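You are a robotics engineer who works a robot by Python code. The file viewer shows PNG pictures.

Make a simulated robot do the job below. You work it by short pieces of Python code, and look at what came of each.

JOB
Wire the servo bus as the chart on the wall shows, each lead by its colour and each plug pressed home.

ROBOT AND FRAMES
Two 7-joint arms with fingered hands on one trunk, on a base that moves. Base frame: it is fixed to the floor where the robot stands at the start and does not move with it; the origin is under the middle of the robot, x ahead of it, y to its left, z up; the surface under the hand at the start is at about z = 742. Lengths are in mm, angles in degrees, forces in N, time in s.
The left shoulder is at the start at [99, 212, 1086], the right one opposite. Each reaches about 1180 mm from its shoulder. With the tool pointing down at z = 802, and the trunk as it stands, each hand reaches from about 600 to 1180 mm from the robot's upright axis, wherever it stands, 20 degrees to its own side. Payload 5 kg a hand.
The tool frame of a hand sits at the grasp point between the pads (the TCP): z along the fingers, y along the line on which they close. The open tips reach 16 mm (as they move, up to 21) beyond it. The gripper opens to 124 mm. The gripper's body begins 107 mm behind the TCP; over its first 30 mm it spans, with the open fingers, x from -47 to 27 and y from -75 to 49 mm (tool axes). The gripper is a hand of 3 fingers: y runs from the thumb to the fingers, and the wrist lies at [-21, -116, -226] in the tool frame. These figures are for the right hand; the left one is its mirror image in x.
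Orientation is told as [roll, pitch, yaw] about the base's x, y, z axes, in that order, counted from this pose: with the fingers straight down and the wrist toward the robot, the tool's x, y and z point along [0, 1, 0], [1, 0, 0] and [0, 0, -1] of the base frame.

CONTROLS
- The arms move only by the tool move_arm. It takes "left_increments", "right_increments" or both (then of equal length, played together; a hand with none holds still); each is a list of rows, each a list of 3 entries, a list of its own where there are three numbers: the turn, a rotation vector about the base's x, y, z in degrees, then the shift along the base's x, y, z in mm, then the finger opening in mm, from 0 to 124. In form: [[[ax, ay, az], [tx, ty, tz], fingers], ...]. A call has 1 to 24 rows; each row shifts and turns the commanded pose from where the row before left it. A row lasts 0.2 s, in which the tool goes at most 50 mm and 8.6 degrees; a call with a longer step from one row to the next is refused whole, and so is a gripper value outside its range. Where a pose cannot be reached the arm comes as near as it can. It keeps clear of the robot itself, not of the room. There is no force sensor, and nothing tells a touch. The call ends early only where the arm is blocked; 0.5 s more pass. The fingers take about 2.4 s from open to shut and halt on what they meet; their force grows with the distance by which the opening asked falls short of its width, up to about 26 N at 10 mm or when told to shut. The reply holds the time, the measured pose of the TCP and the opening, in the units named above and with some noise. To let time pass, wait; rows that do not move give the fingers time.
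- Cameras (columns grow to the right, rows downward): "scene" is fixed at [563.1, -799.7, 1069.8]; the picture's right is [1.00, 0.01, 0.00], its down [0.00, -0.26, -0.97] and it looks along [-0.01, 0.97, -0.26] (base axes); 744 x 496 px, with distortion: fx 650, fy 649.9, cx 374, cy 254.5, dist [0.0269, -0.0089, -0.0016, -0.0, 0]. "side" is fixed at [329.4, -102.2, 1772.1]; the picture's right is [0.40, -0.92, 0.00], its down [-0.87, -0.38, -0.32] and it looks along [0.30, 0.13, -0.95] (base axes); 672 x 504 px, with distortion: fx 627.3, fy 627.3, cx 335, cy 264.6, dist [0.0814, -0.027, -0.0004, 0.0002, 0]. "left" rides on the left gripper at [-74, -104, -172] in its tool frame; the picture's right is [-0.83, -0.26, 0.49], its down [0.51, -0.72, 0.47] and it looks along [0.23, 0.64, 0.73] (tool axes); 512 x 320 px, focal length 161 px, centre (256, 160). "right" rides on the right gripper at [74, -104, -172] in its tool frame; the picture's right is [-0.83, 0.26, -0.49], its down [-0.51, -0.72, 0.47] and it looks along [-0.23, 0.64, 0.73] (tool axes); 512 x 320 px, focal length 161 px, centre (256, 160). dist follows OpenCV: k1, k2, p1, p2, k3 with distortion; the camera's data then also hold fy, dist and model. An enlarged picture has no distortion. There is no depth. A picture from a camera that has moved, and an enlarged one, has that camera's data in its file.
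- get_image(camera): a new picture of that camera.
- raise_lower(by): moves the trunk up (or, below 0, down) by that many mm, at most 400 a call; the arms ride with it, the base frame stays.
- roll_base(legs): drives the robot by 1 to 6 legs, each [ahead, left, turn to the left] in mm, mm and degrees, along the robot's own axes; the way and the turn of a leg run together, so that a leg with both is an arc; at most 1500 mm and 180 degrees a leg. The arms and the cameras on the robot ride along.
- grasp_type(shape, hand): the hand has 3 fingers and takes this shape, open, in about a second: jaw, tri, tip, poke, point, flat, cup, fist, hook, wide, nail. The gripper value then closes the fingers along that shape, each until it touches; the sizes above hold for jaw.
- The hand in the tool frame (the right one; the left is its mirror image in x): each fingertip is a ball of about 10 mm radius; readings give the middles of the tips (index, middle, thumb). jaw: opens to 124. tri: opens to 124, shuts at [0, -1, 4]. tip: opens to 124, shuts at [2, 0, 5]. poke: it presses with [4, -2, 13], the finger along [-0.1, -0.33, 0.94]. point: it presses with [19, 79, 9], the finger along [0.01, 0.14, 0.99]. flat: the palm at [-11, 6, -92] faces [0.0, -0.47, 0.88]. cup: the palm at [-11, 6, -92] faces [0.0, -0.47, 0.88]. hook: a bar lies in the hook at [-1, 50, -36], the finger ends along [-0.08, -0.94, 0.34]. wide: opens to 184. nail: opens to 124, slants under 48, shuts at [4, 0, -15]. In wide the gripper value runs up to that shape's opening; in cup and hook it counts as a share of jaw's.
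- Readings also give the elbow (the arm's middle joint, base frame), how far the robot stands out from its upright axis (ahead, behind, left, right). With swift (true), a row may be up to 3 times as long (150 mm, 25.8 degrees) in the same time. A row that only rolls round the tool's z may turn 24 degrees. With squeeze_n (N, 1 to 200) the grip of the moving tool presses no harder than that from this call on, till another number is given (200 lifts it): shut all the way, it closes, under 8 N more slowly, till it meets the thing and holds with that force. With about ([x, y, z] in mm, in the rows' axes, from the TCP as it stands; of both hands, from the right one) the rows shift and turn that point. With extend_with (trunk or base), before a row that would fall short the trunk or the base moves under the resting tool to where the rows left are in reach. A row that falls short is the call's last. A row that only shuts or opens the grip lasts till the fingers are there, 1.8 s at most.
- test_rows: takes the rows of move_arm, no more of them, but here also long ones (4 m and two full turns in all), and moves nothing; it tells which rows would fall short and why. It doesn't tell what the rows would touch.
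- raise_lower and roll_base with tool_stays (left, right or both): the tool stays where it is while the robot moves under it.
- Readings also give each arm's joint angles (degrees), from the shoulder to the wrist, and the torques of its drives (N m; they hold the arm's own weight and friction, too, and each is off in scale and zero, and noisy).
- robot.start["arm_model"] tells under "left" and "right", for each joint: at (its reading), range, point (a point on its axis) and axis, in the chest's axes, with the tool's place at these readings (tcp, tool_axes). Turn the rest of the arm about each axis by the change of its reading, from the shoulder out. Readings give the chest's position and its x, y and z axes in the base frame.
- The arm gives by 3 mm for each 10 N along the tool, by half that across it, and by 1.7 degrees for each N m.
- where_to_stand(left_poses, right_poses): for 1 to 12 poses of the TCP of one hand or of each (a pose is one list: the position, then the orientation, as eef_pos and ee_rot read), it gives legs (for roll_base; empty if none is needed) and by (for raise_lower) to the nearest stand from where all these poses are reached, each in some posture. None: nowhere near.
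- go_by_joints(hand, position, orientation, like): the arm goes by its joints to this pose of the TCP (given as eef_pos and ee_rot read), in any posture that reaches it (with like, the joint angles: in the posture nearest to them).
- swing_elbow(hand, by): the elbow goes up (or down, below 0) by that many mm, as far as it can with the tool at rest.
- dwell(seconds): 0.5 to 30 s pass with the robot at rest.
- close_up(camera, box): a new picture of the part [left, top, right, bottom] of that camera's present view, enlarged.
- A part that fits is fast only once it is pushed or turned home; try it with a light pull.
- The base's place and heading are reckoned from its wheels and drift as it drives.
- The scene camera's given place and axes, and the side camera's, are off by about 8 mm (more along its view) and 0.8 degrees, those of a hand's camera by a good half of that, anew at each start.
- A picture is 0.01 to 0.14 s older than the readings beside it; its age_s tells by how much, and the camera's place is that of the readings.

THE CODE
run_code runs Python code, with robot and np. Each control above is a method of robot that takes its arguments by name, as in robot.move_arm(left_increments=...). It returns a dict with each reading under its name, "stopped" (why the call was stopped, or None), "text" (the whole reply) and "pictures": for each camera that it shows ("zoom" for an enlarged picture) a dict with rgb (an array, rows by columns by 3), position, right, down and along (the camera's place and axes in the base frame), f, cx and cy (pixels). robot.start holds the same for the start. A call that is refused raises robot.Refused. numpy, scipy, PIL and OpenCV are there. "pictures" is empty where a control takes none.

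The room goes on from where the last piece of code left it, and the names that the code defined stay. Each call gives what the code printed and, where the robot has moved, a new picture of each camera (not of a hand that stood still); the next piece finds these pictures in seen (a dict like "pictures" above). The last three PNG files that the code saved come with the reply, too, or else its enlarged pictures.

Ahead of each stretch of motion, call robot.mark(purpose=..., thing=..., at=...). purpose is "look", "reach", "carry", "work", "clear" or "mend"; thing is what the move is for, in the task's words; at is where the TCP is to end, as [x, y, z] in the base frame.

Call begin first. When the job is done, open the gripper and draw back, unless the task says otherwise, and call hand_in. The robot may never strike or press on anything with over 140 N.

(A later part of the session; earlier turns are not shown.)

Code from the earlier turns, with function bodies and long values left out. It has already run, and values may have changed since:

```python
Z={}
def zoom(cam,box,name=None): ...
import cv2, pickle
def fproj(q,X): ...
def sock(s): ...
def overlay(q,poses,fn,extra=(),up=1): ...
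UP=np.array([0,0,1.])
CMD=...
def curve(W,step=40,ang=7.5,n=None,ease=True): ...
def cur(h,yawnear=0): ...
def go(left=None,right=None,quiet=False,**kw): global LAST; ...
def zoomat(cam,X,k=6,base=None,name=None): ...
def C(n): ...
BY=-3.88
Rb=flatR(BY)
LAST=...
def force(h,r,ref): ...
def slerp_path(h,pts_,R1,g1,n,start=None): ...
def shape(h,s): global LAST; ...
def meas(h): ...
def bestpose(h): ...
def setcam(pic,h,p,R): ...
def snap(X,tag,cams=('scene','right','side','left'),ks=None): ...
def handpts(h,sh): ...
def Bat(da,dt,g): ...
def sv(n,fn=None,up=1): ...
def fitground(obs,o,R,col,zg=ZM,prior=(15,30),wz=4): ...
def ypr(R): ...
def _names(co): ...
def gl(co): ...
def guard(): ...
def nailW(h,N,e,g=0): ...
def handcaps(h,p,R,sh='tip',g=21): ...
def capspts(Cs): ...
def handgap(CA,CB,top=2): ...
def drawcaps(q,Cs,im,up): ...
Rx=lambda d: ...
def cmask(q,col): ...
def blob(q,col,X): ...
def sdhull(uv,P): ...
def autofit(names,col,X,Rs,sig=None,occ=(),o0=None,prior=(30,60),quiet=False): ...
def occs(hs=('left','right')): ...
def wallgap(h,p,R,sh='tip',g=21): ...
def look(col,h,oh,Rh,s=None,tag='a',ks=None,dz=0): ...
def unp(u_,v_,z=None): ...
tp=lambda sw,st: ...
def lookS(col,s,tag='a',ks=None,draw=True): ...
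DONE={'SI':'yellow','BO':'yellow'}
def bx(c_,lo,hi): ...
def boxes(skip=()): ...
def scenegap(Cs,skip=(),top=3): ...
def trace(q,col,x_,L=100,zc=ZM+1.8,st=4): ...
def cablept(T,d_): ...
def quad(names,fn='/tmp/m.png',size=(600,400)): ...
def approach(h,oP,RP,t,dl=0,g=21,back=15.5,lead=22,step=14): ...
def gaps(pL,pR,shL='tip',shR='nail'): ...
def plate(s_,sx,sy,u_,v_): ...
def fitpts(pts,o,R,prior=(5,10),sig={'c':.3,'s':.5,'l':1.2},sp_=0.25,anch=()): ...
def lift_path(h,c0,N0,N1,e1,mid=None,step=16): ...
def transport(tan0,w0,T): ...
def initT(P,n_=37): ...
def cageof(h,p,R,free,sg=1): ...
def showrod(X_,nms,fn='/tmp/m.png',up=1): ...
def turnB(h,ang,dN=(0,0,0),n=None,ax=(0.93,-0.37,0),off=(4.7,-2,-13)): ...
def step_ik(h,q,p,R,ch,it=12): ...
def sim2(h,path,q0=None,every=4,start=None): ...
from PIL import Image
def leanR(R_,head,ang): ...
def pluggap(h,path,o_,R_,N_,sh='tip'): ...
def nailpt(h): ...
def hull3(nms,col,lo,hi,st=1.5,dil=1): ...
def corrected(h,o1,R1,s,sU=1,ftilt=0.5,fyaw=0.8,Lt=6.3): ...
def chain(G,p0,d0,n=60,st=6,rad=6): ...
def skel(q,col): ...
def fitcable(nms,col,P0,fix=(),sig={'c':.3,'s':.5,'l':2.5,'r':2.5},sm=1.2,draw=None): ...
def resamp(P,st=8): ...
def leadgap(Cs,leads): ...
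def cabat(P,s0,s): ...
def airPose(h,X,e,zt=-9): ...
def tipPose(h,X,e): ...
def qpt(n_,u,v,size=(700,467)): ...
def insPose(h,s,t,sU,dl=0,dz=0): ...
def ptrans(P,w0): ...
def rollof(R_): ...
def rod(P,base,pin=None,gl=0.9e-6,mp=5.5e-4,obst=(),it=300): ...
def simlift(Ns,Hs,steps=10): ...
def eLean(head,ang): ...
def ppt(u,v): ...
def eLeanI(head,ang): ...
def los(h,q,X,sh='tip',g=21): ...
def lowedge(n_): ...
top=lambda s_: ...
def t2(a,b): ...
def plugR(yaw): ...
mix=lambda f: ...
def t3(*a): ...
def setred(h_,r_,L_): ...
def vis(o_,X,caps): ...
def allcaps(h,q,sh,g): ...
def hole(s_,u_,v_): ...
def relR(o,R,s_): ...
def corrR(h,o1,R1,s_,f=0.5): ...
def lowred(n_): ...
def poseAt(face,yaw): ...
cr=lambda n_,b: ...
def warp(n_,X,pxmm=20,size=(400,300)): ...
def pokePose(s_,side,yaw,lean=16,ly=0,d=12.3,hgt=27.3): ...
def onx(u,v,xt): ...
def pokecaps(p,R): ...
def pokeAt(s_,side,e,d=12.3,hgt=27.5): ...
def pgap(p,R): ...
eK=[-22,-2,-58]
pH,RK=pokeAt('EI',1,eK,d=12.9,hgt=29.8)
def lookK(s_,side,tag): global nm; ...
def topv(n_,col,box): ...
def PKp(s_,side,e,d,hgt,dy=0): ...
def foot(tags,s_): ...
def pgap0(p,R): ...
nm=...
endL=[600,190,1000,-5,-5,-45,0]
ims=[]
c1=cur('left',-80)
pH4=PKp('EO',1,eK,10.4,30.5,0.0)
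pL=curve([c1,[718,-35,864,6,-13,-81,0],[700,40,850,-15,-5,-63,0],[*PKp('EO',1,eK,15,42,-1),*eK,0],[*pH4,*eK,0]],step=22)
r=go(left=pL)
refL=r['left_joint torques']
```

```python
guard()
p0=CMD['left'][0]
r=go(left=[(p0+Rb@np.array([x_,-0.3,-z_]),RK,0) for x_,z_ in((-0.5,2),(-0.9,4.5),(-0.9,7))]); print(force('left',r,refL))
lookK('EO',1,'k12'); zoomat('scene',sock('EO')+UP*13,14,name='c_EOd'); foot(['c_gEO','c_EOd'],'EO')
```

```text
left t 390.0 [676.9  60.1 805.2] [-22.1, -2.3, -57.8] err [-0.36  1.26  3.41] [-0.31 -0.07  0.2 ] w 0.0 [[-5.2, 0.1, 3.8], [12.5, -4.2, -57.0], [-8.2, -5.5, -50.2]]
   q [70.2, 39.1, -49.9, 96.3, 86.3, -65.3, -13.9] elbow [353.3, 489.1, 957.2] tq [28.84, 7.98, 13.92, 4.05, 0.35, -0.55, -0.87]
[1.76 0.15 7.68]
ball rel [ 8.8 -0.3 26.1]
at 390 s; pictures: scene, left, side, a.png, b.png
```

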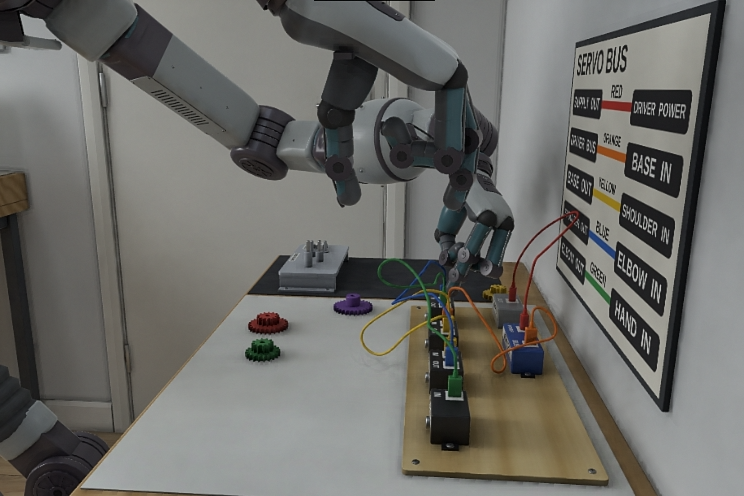

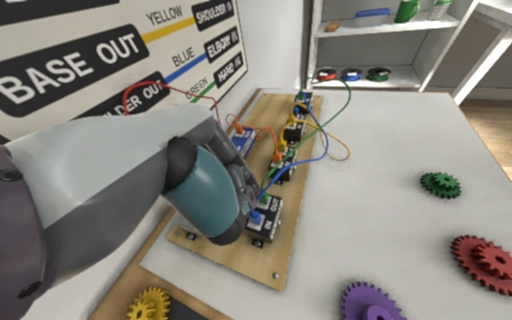

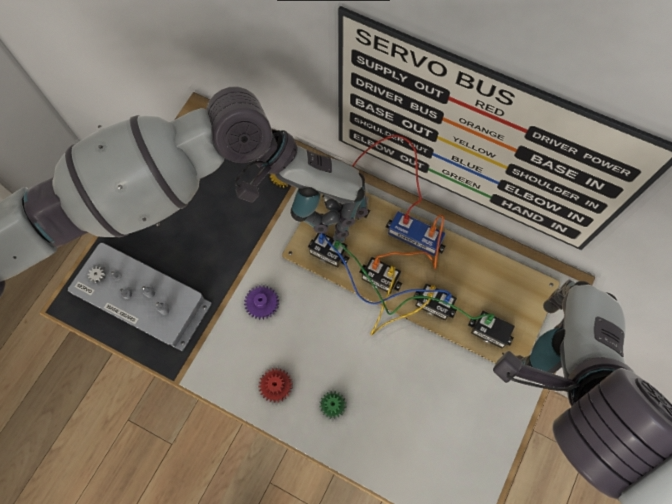

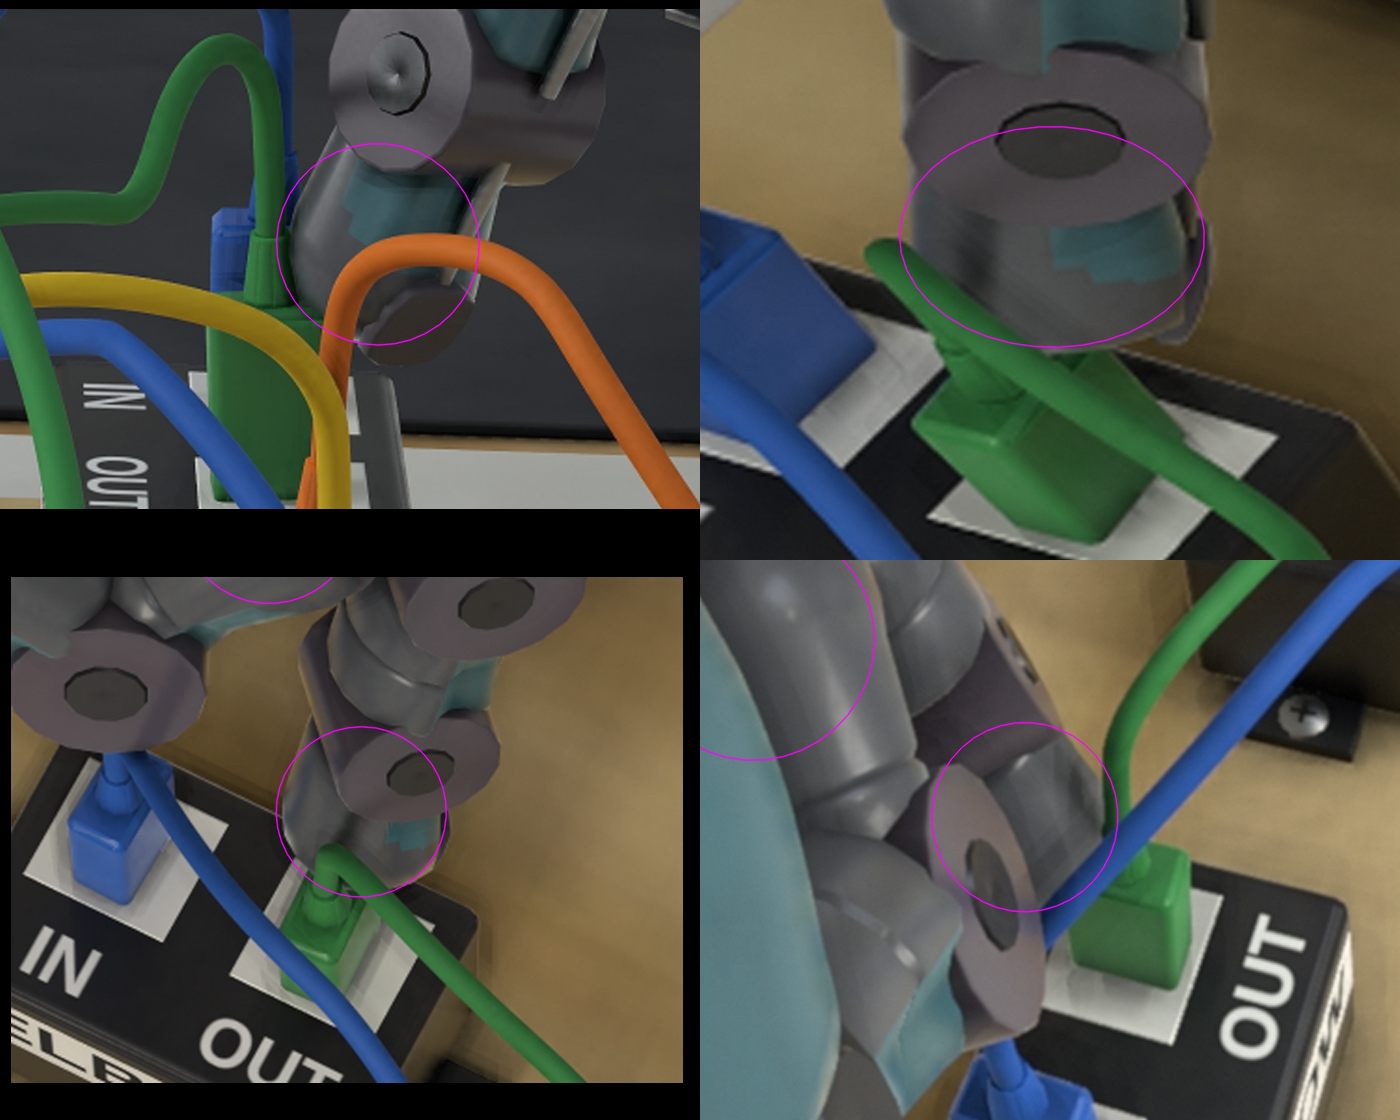

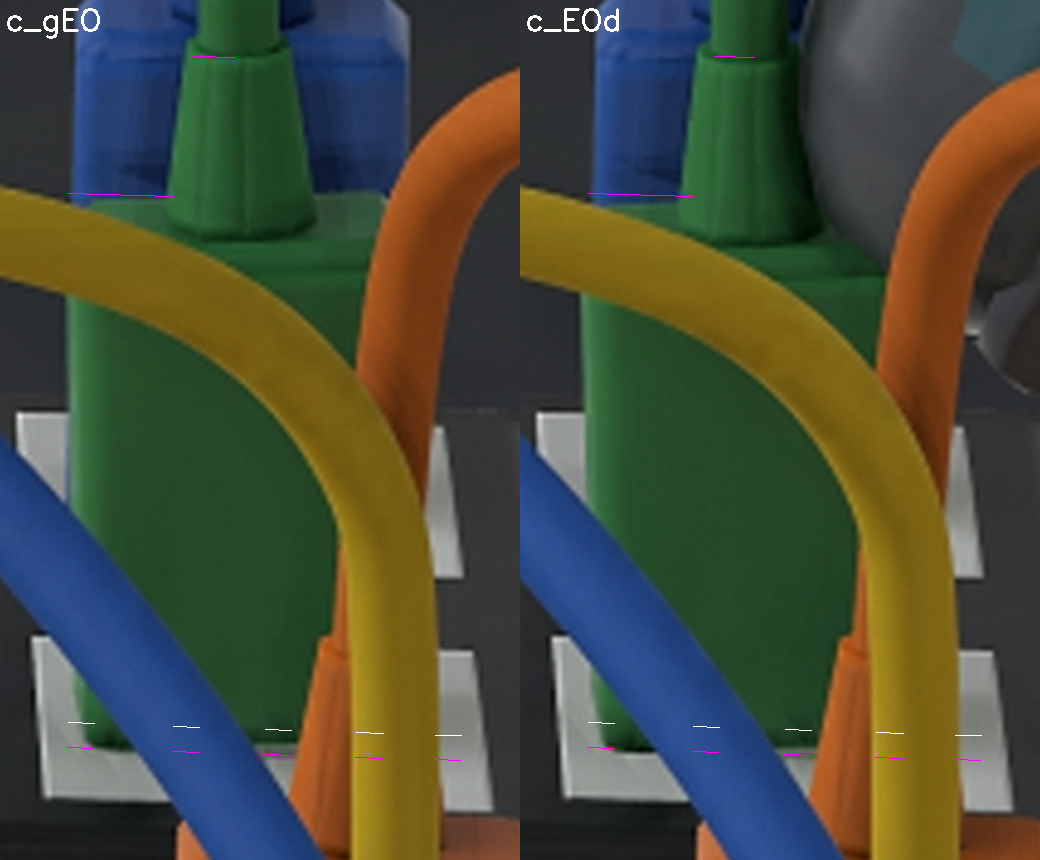

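```python
guard()
p0=CMD['left'][0]
r=go(left=[(p0+Rb@np.array([x_,0.3,-z_]),RK,0) for x_,z_ in((0.9,1.2),(1.7,2.5),(2.0,3.8))]); print(force('left',r,refL))
zoomat('scene',sock('EO')+UP*13,14,name='c_EOe'); foot(['c_gEO','c_EOd','c_EOe'],'EO')
```

```text
left t 391.1 [680.4  60.6 800.1] [-22.1, -2.3, -57.8] err [1.12 1.6  2.11] [-0.31 -0.07  0.2 ] w 0.0 [[-3.3, 2.0, 4.1], [12.5, -4.2, -57.0], [-8.0, -3.7, -49.7]]
   q [70.1, 38.9, -49.9, 95.7, 86.3, -65.2, -14.4] elbow [355.4, 491.4, 957.7] tq [31.35, 6.72, 15.23, 5.4, 0.9, -0.43, -0.69]
[1.88 1.19 3.9 ]
at 391 s; pictures: scene, left, side, b.png
```

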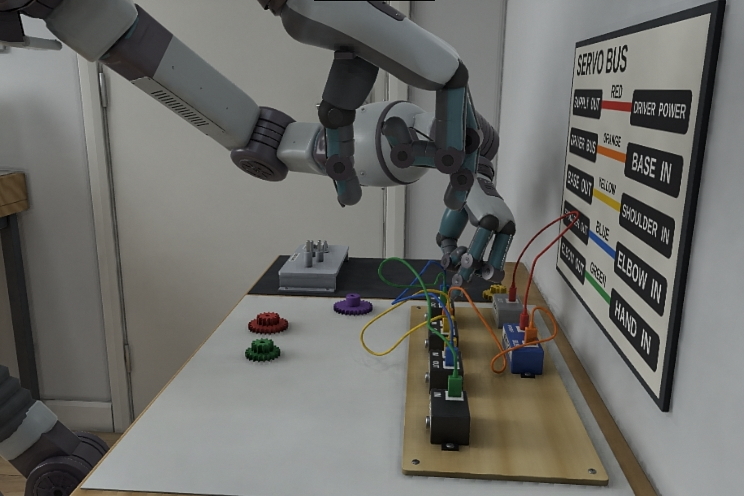

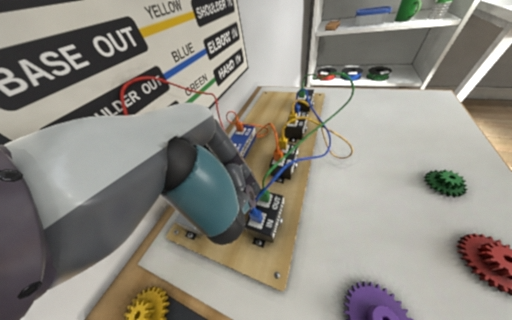

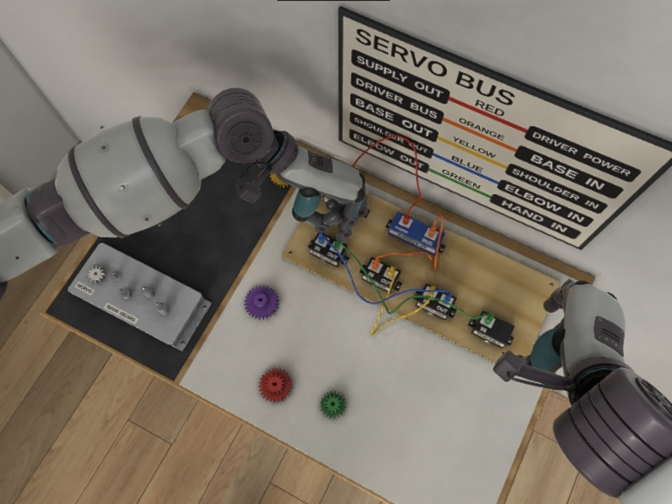

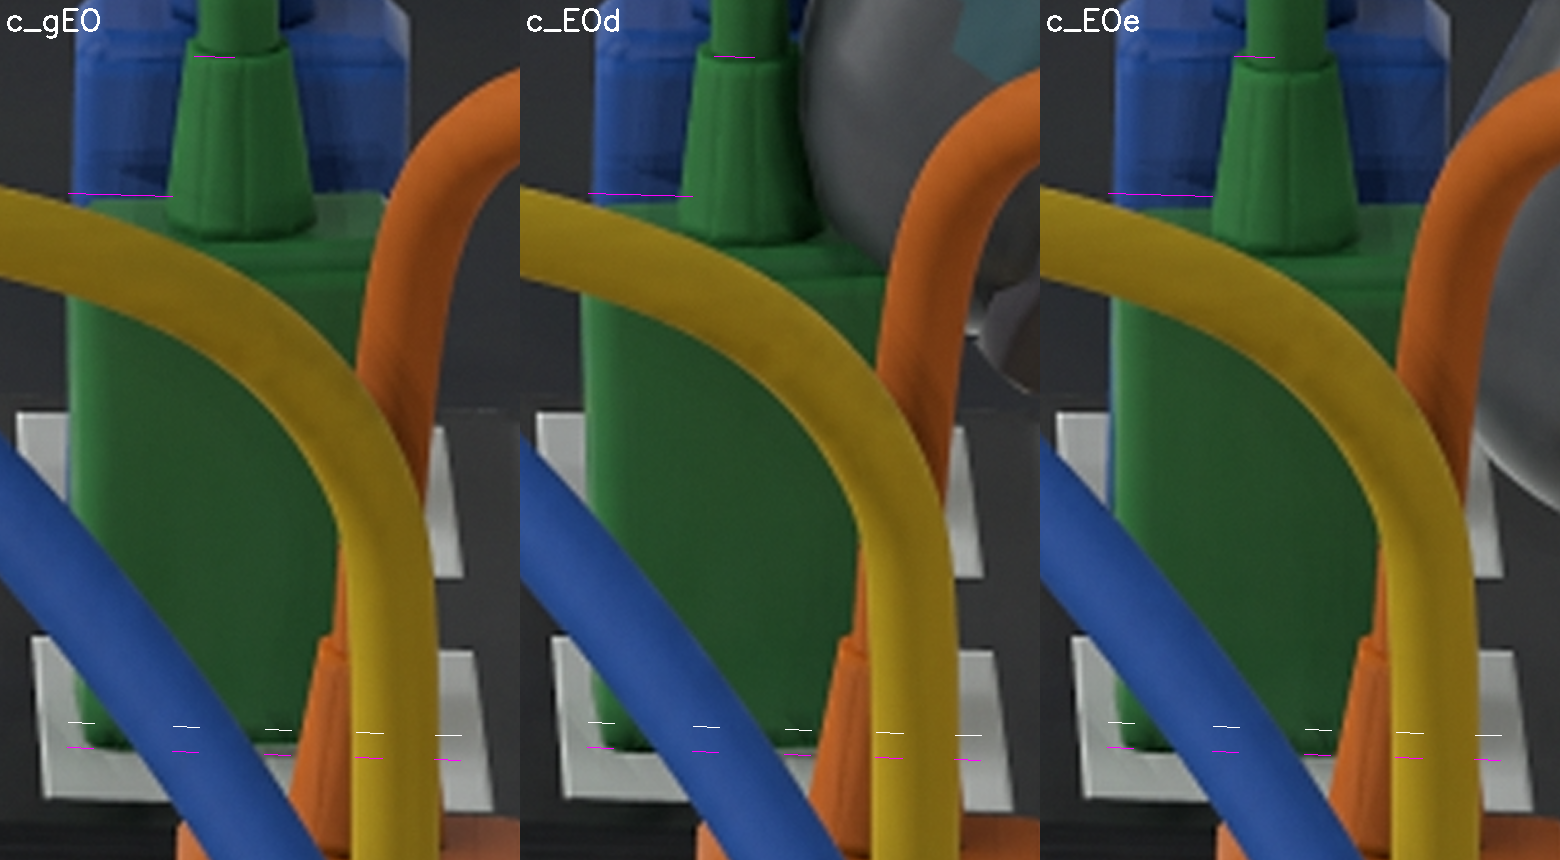

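```python
guard()
p0=CMD['left'][0]; endL=[615,215,1000,*eK,0]
robot.mark(purpose='clear',thing='green lead plug in ELBOW OUT',at=endL[:3])
st=[(p0+Rb@np.array([4,0,0.]),RK,0),(p0+Rb@np.array([8,0,2]),RK,0)]
pL=st+curve([[*st[-1][0],*eK,0],[*(p0+[12,4,30]),*eK,0],[685,100,900,*eK,0],endL],step=32)
print([pgap0(p,R)[0] for p,R,g in pL]); sim2('left',pL,every=30)
r=go(left=pL)
zoomat('scene',sock('EO')+UP*13,14,name='c_EOf'); foot(['c_EOa','c_gEO','c_EOf'],'EO')
```

```text
[-5, 0, 13, 25, 41, 63, 88, 117, 144, 170, 196, 208]
0 [683.  59. 798.] [ 70.  38. -50.  95.  86. -65. -15.] elb [356. 487. 957.] (85, 84) 0.0
11 [ 615.  215. 1000.] [ 74.  59. -37. 110. 104. -76. -11.] elb [ 286.  608. 1065.] (249, 163) 0.0
left worst (table, wall) [85 77] miss 0.0 joint step 3
left t 394.2 [614.  214.1 999. ] [-22.0, -2.3, -58.0] err [-1.  -0.9 -1. ] [-0.25 -0.16  0.  ] w 0.0 [[-3.6, 1.5, 3.9], [12.5, -4.2, -57.0], [-8.0, -3.7, -49.7]]
   q [73.5, 58.9, -37.2, 110.1, 104.2, -76.0, -11.3] elbow [282.8, 610.6, 1064.2] tq [28.84, 13.67, 18.42, 1.09, 1.06, 0.36, -0.62]
at 394 s; pictures: scene, left, side, b.png
```

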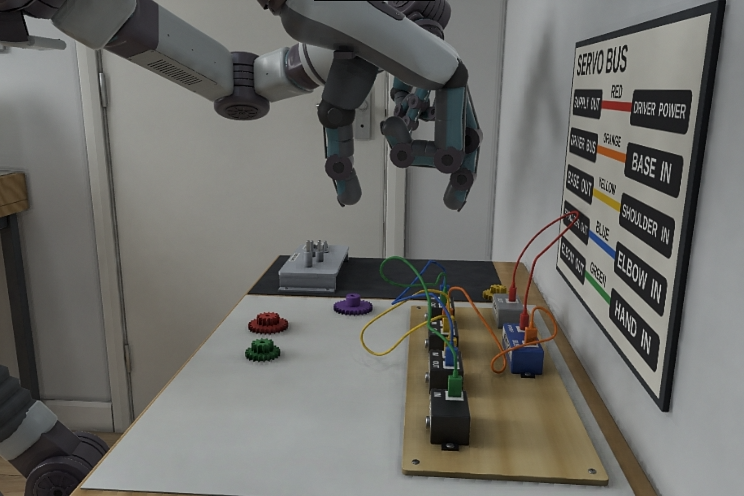

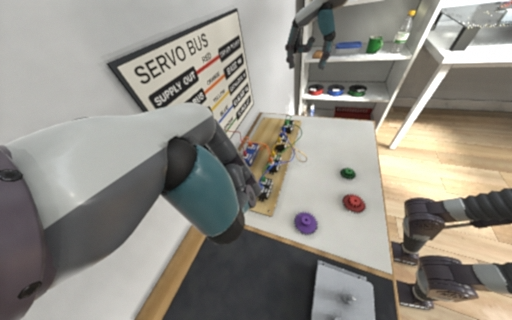

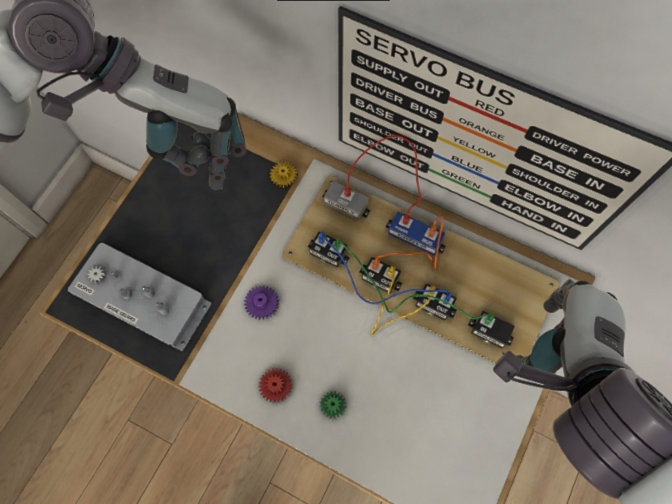

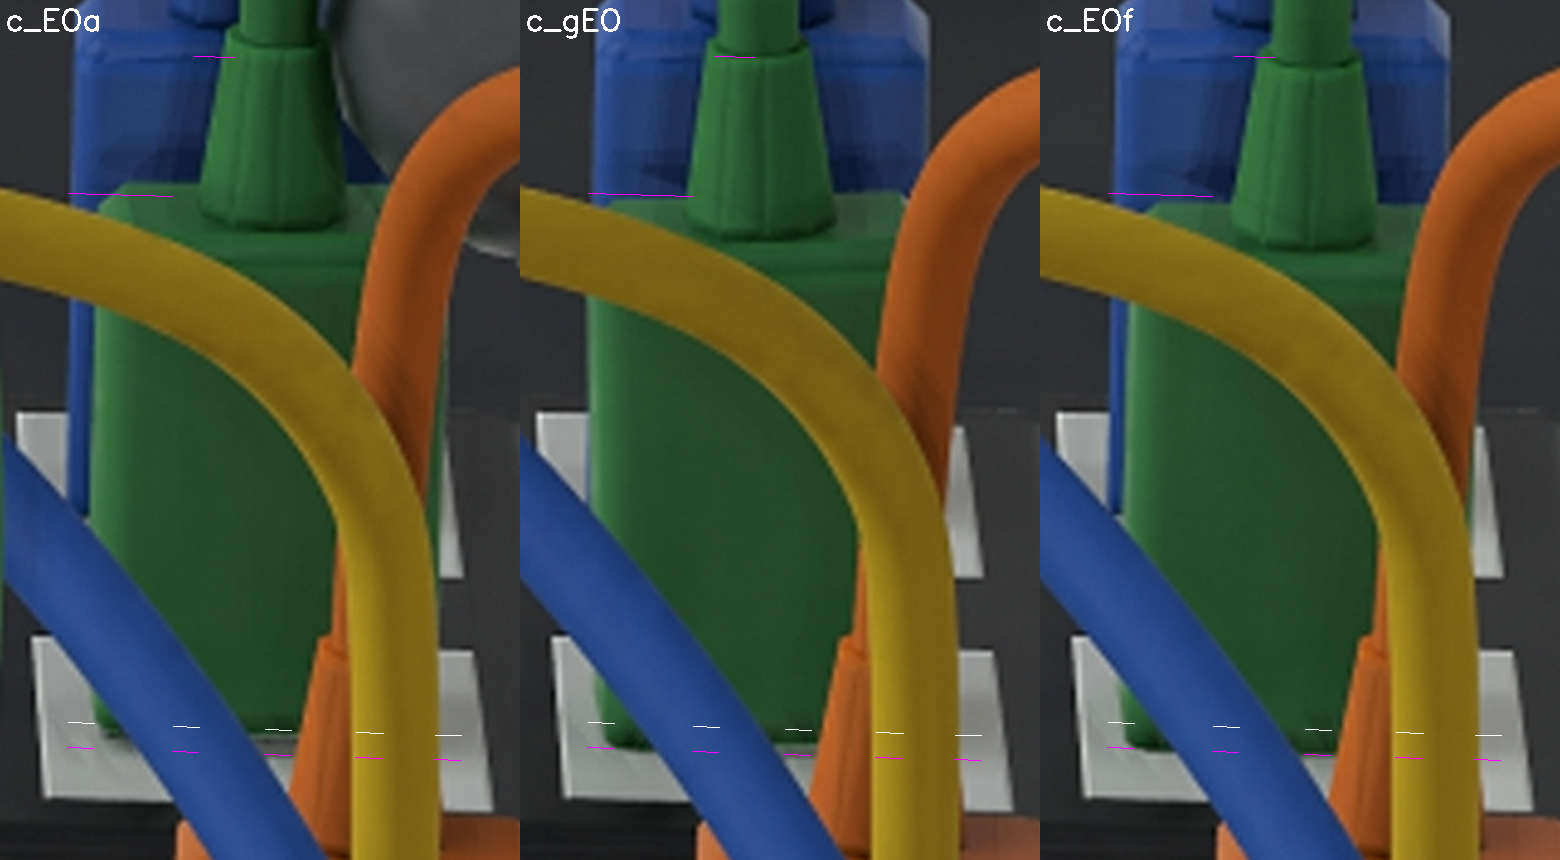

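```python
guard()
robot.mark(purpose='clear',thing='servo bus',at=endL[:3]); shape('left','jaw'); print(LAST['left_gripper_width'],LAST['right_gripper_width'])
zoomat('side',np.array([690,-65,790.]),2.4,name='s_end'); zoom('scene',(470,0,744,420),'c_chart')
a_=Image.fromarray(Z['s_end']['rgb']).resize((1100,825),Image.LANCZOS); h_,w_=Z['c_chart']['rgb'].shape[:2]; b_=Image.fromarray(Z['c_chart']['rgb']).resize((int(w_*825/h_),825),Image.LANCZOS)
Image.fromarray(np.hstack([np.array(a_),np.array(b_)])).save('a.png')
now=robot.get_image(camera='side')['pictures']['side']['rgb']; Image.fromarray(np.hstack([robot.start['pictures']['side']['rgb'],now])).save('b.png')
ims=[]
for s_ in['SUP','POW','BUS','HI','SO','SI','BO','BI','EO','EI']:
    zoomat('scene',sock(s_)+UP*13,14,name='c_h'+s_); q=C('c_h'+s_)
    im=overlay(q,[(DONE[s_],sock(s_),plugR({'SUP':-22,'POW':-12}.get(s_,BY)))],None)
    c=fproj(q,sock(s_)+UP*13)[0].astype(int); a_=np.array(Image.fromarray(im).crop((c[0]-160,c[1]-240,c[0]+160,c[1]+240))); cv2.putText(a_,s_,(5,30),0,1,(255,255,255),2); ims.append(a_)
Image.fromarray(np.vstack([np.hstack(ims[:5]),np.hstack(ims[5:])])).save('c.png')
```

```text
113.7 66.5
at 395 s; pictures: scene, left, side, b.png, c.png
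```

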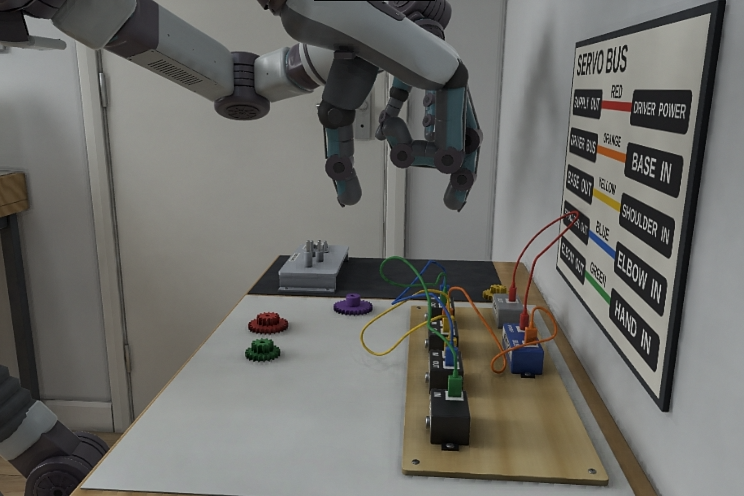

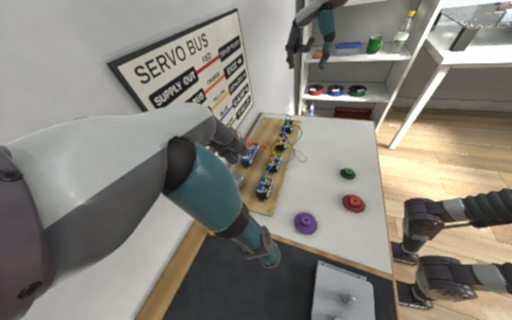

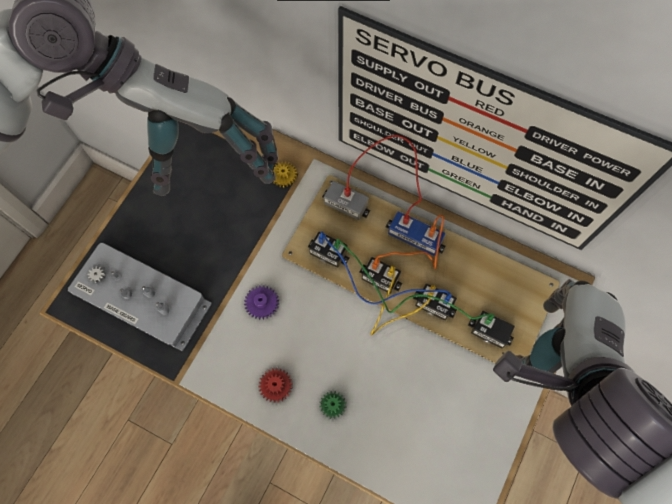

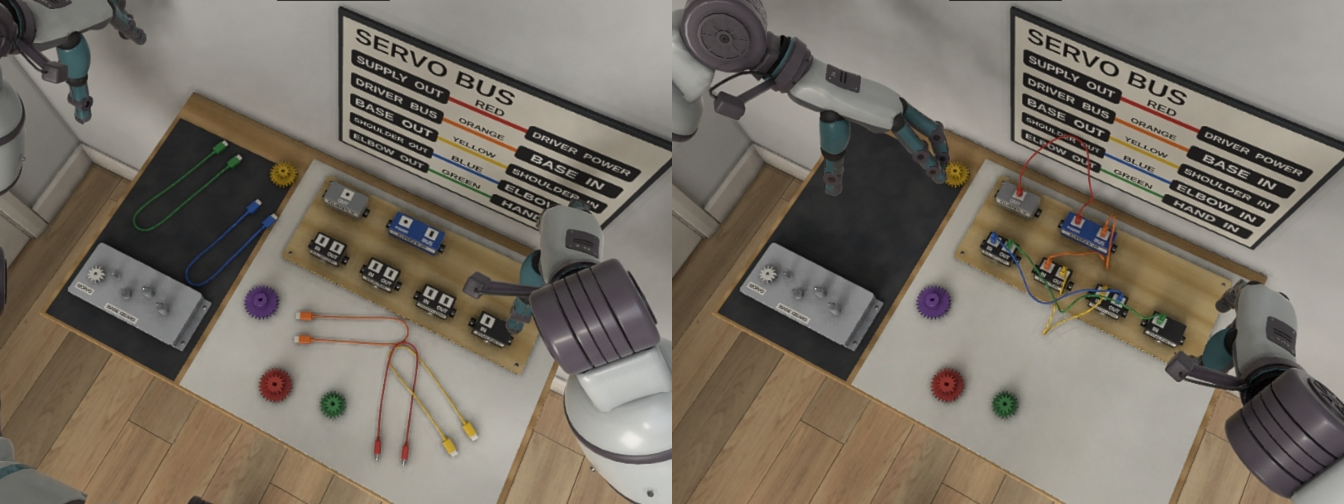

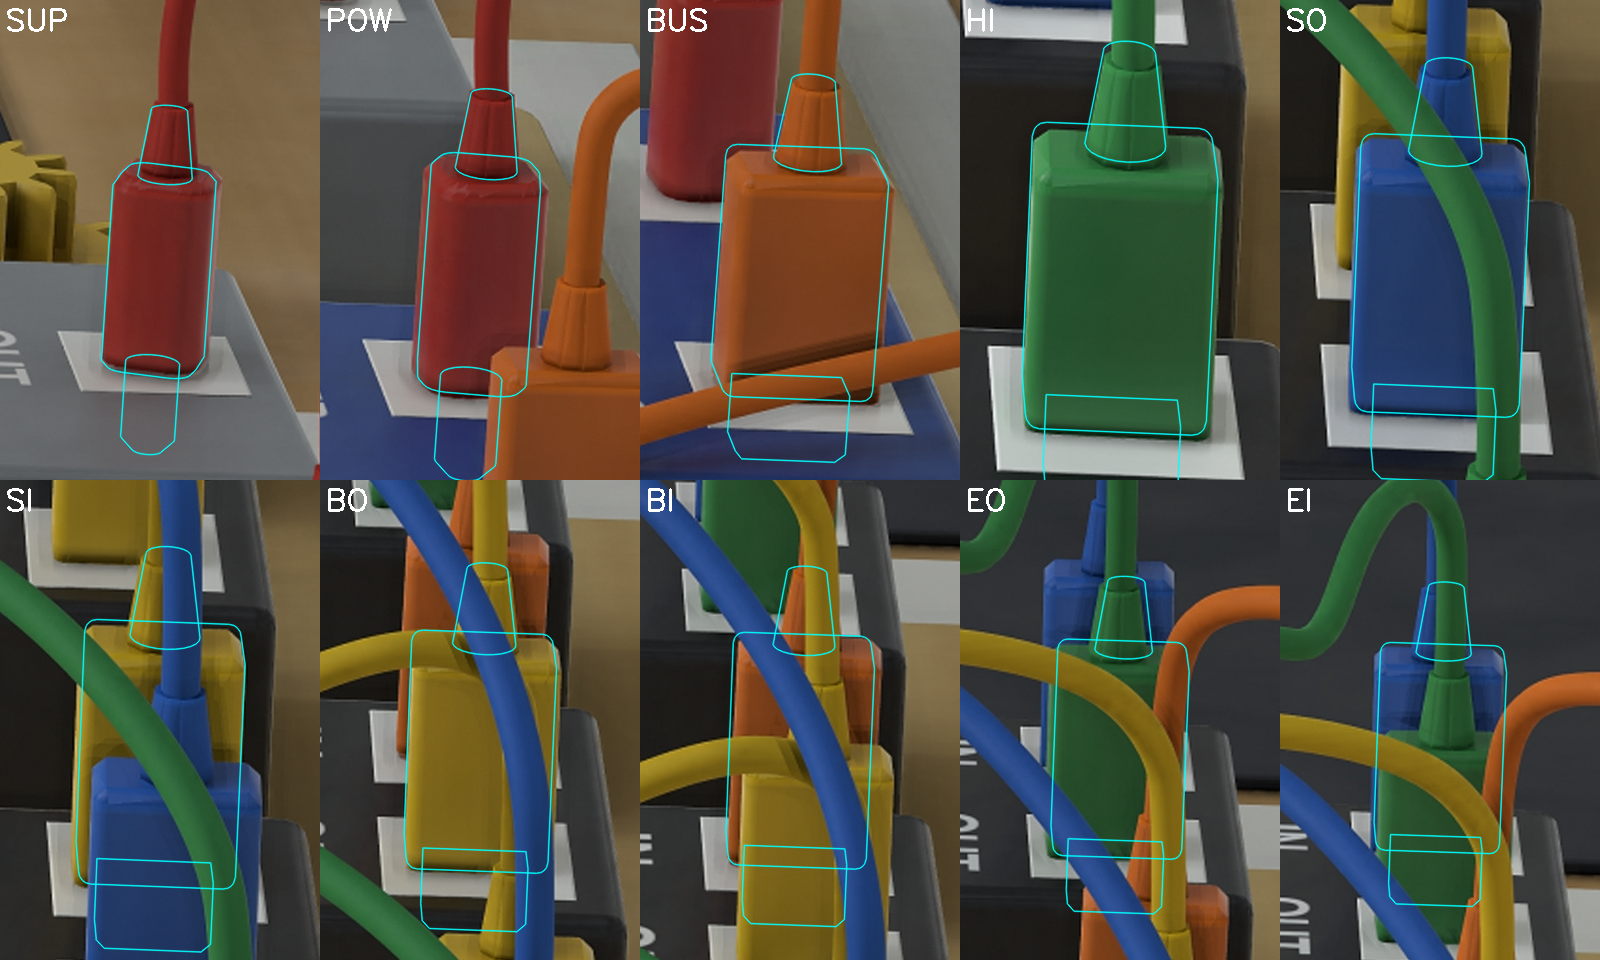

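```python
zoomat('side',np.array([690,-65,790.]),2.4,name='s_end'); Image.fromarray(Z['s_end']['rgb']).resize((1344,1008),Image.LANCZOS).save('d.png')
```

```text
at 395 s; pictures: d.png
```

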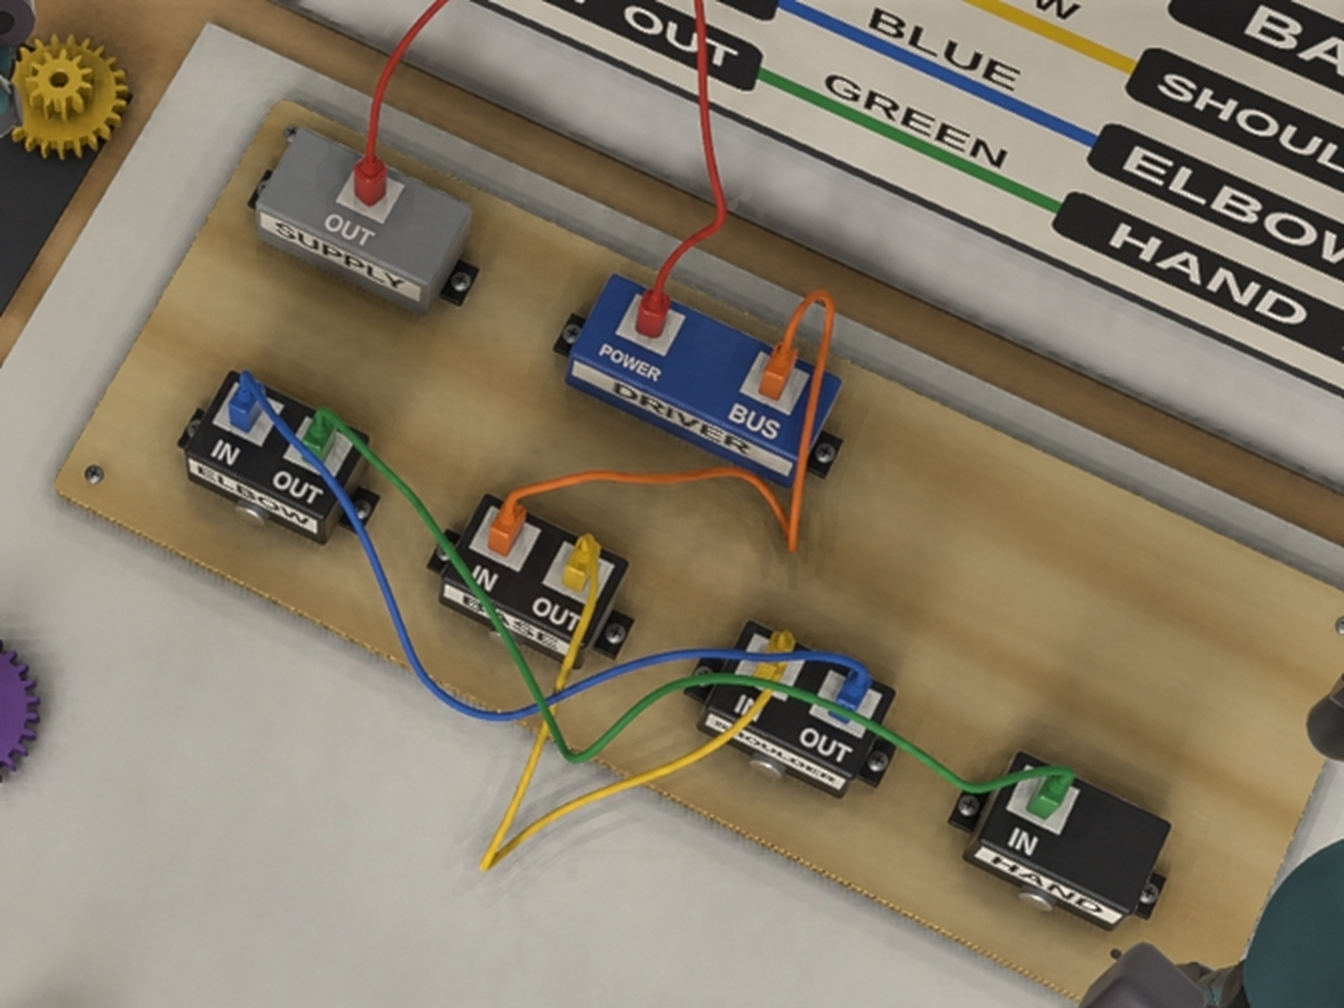

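Request:
hand_in()

```text
Handed in.
```

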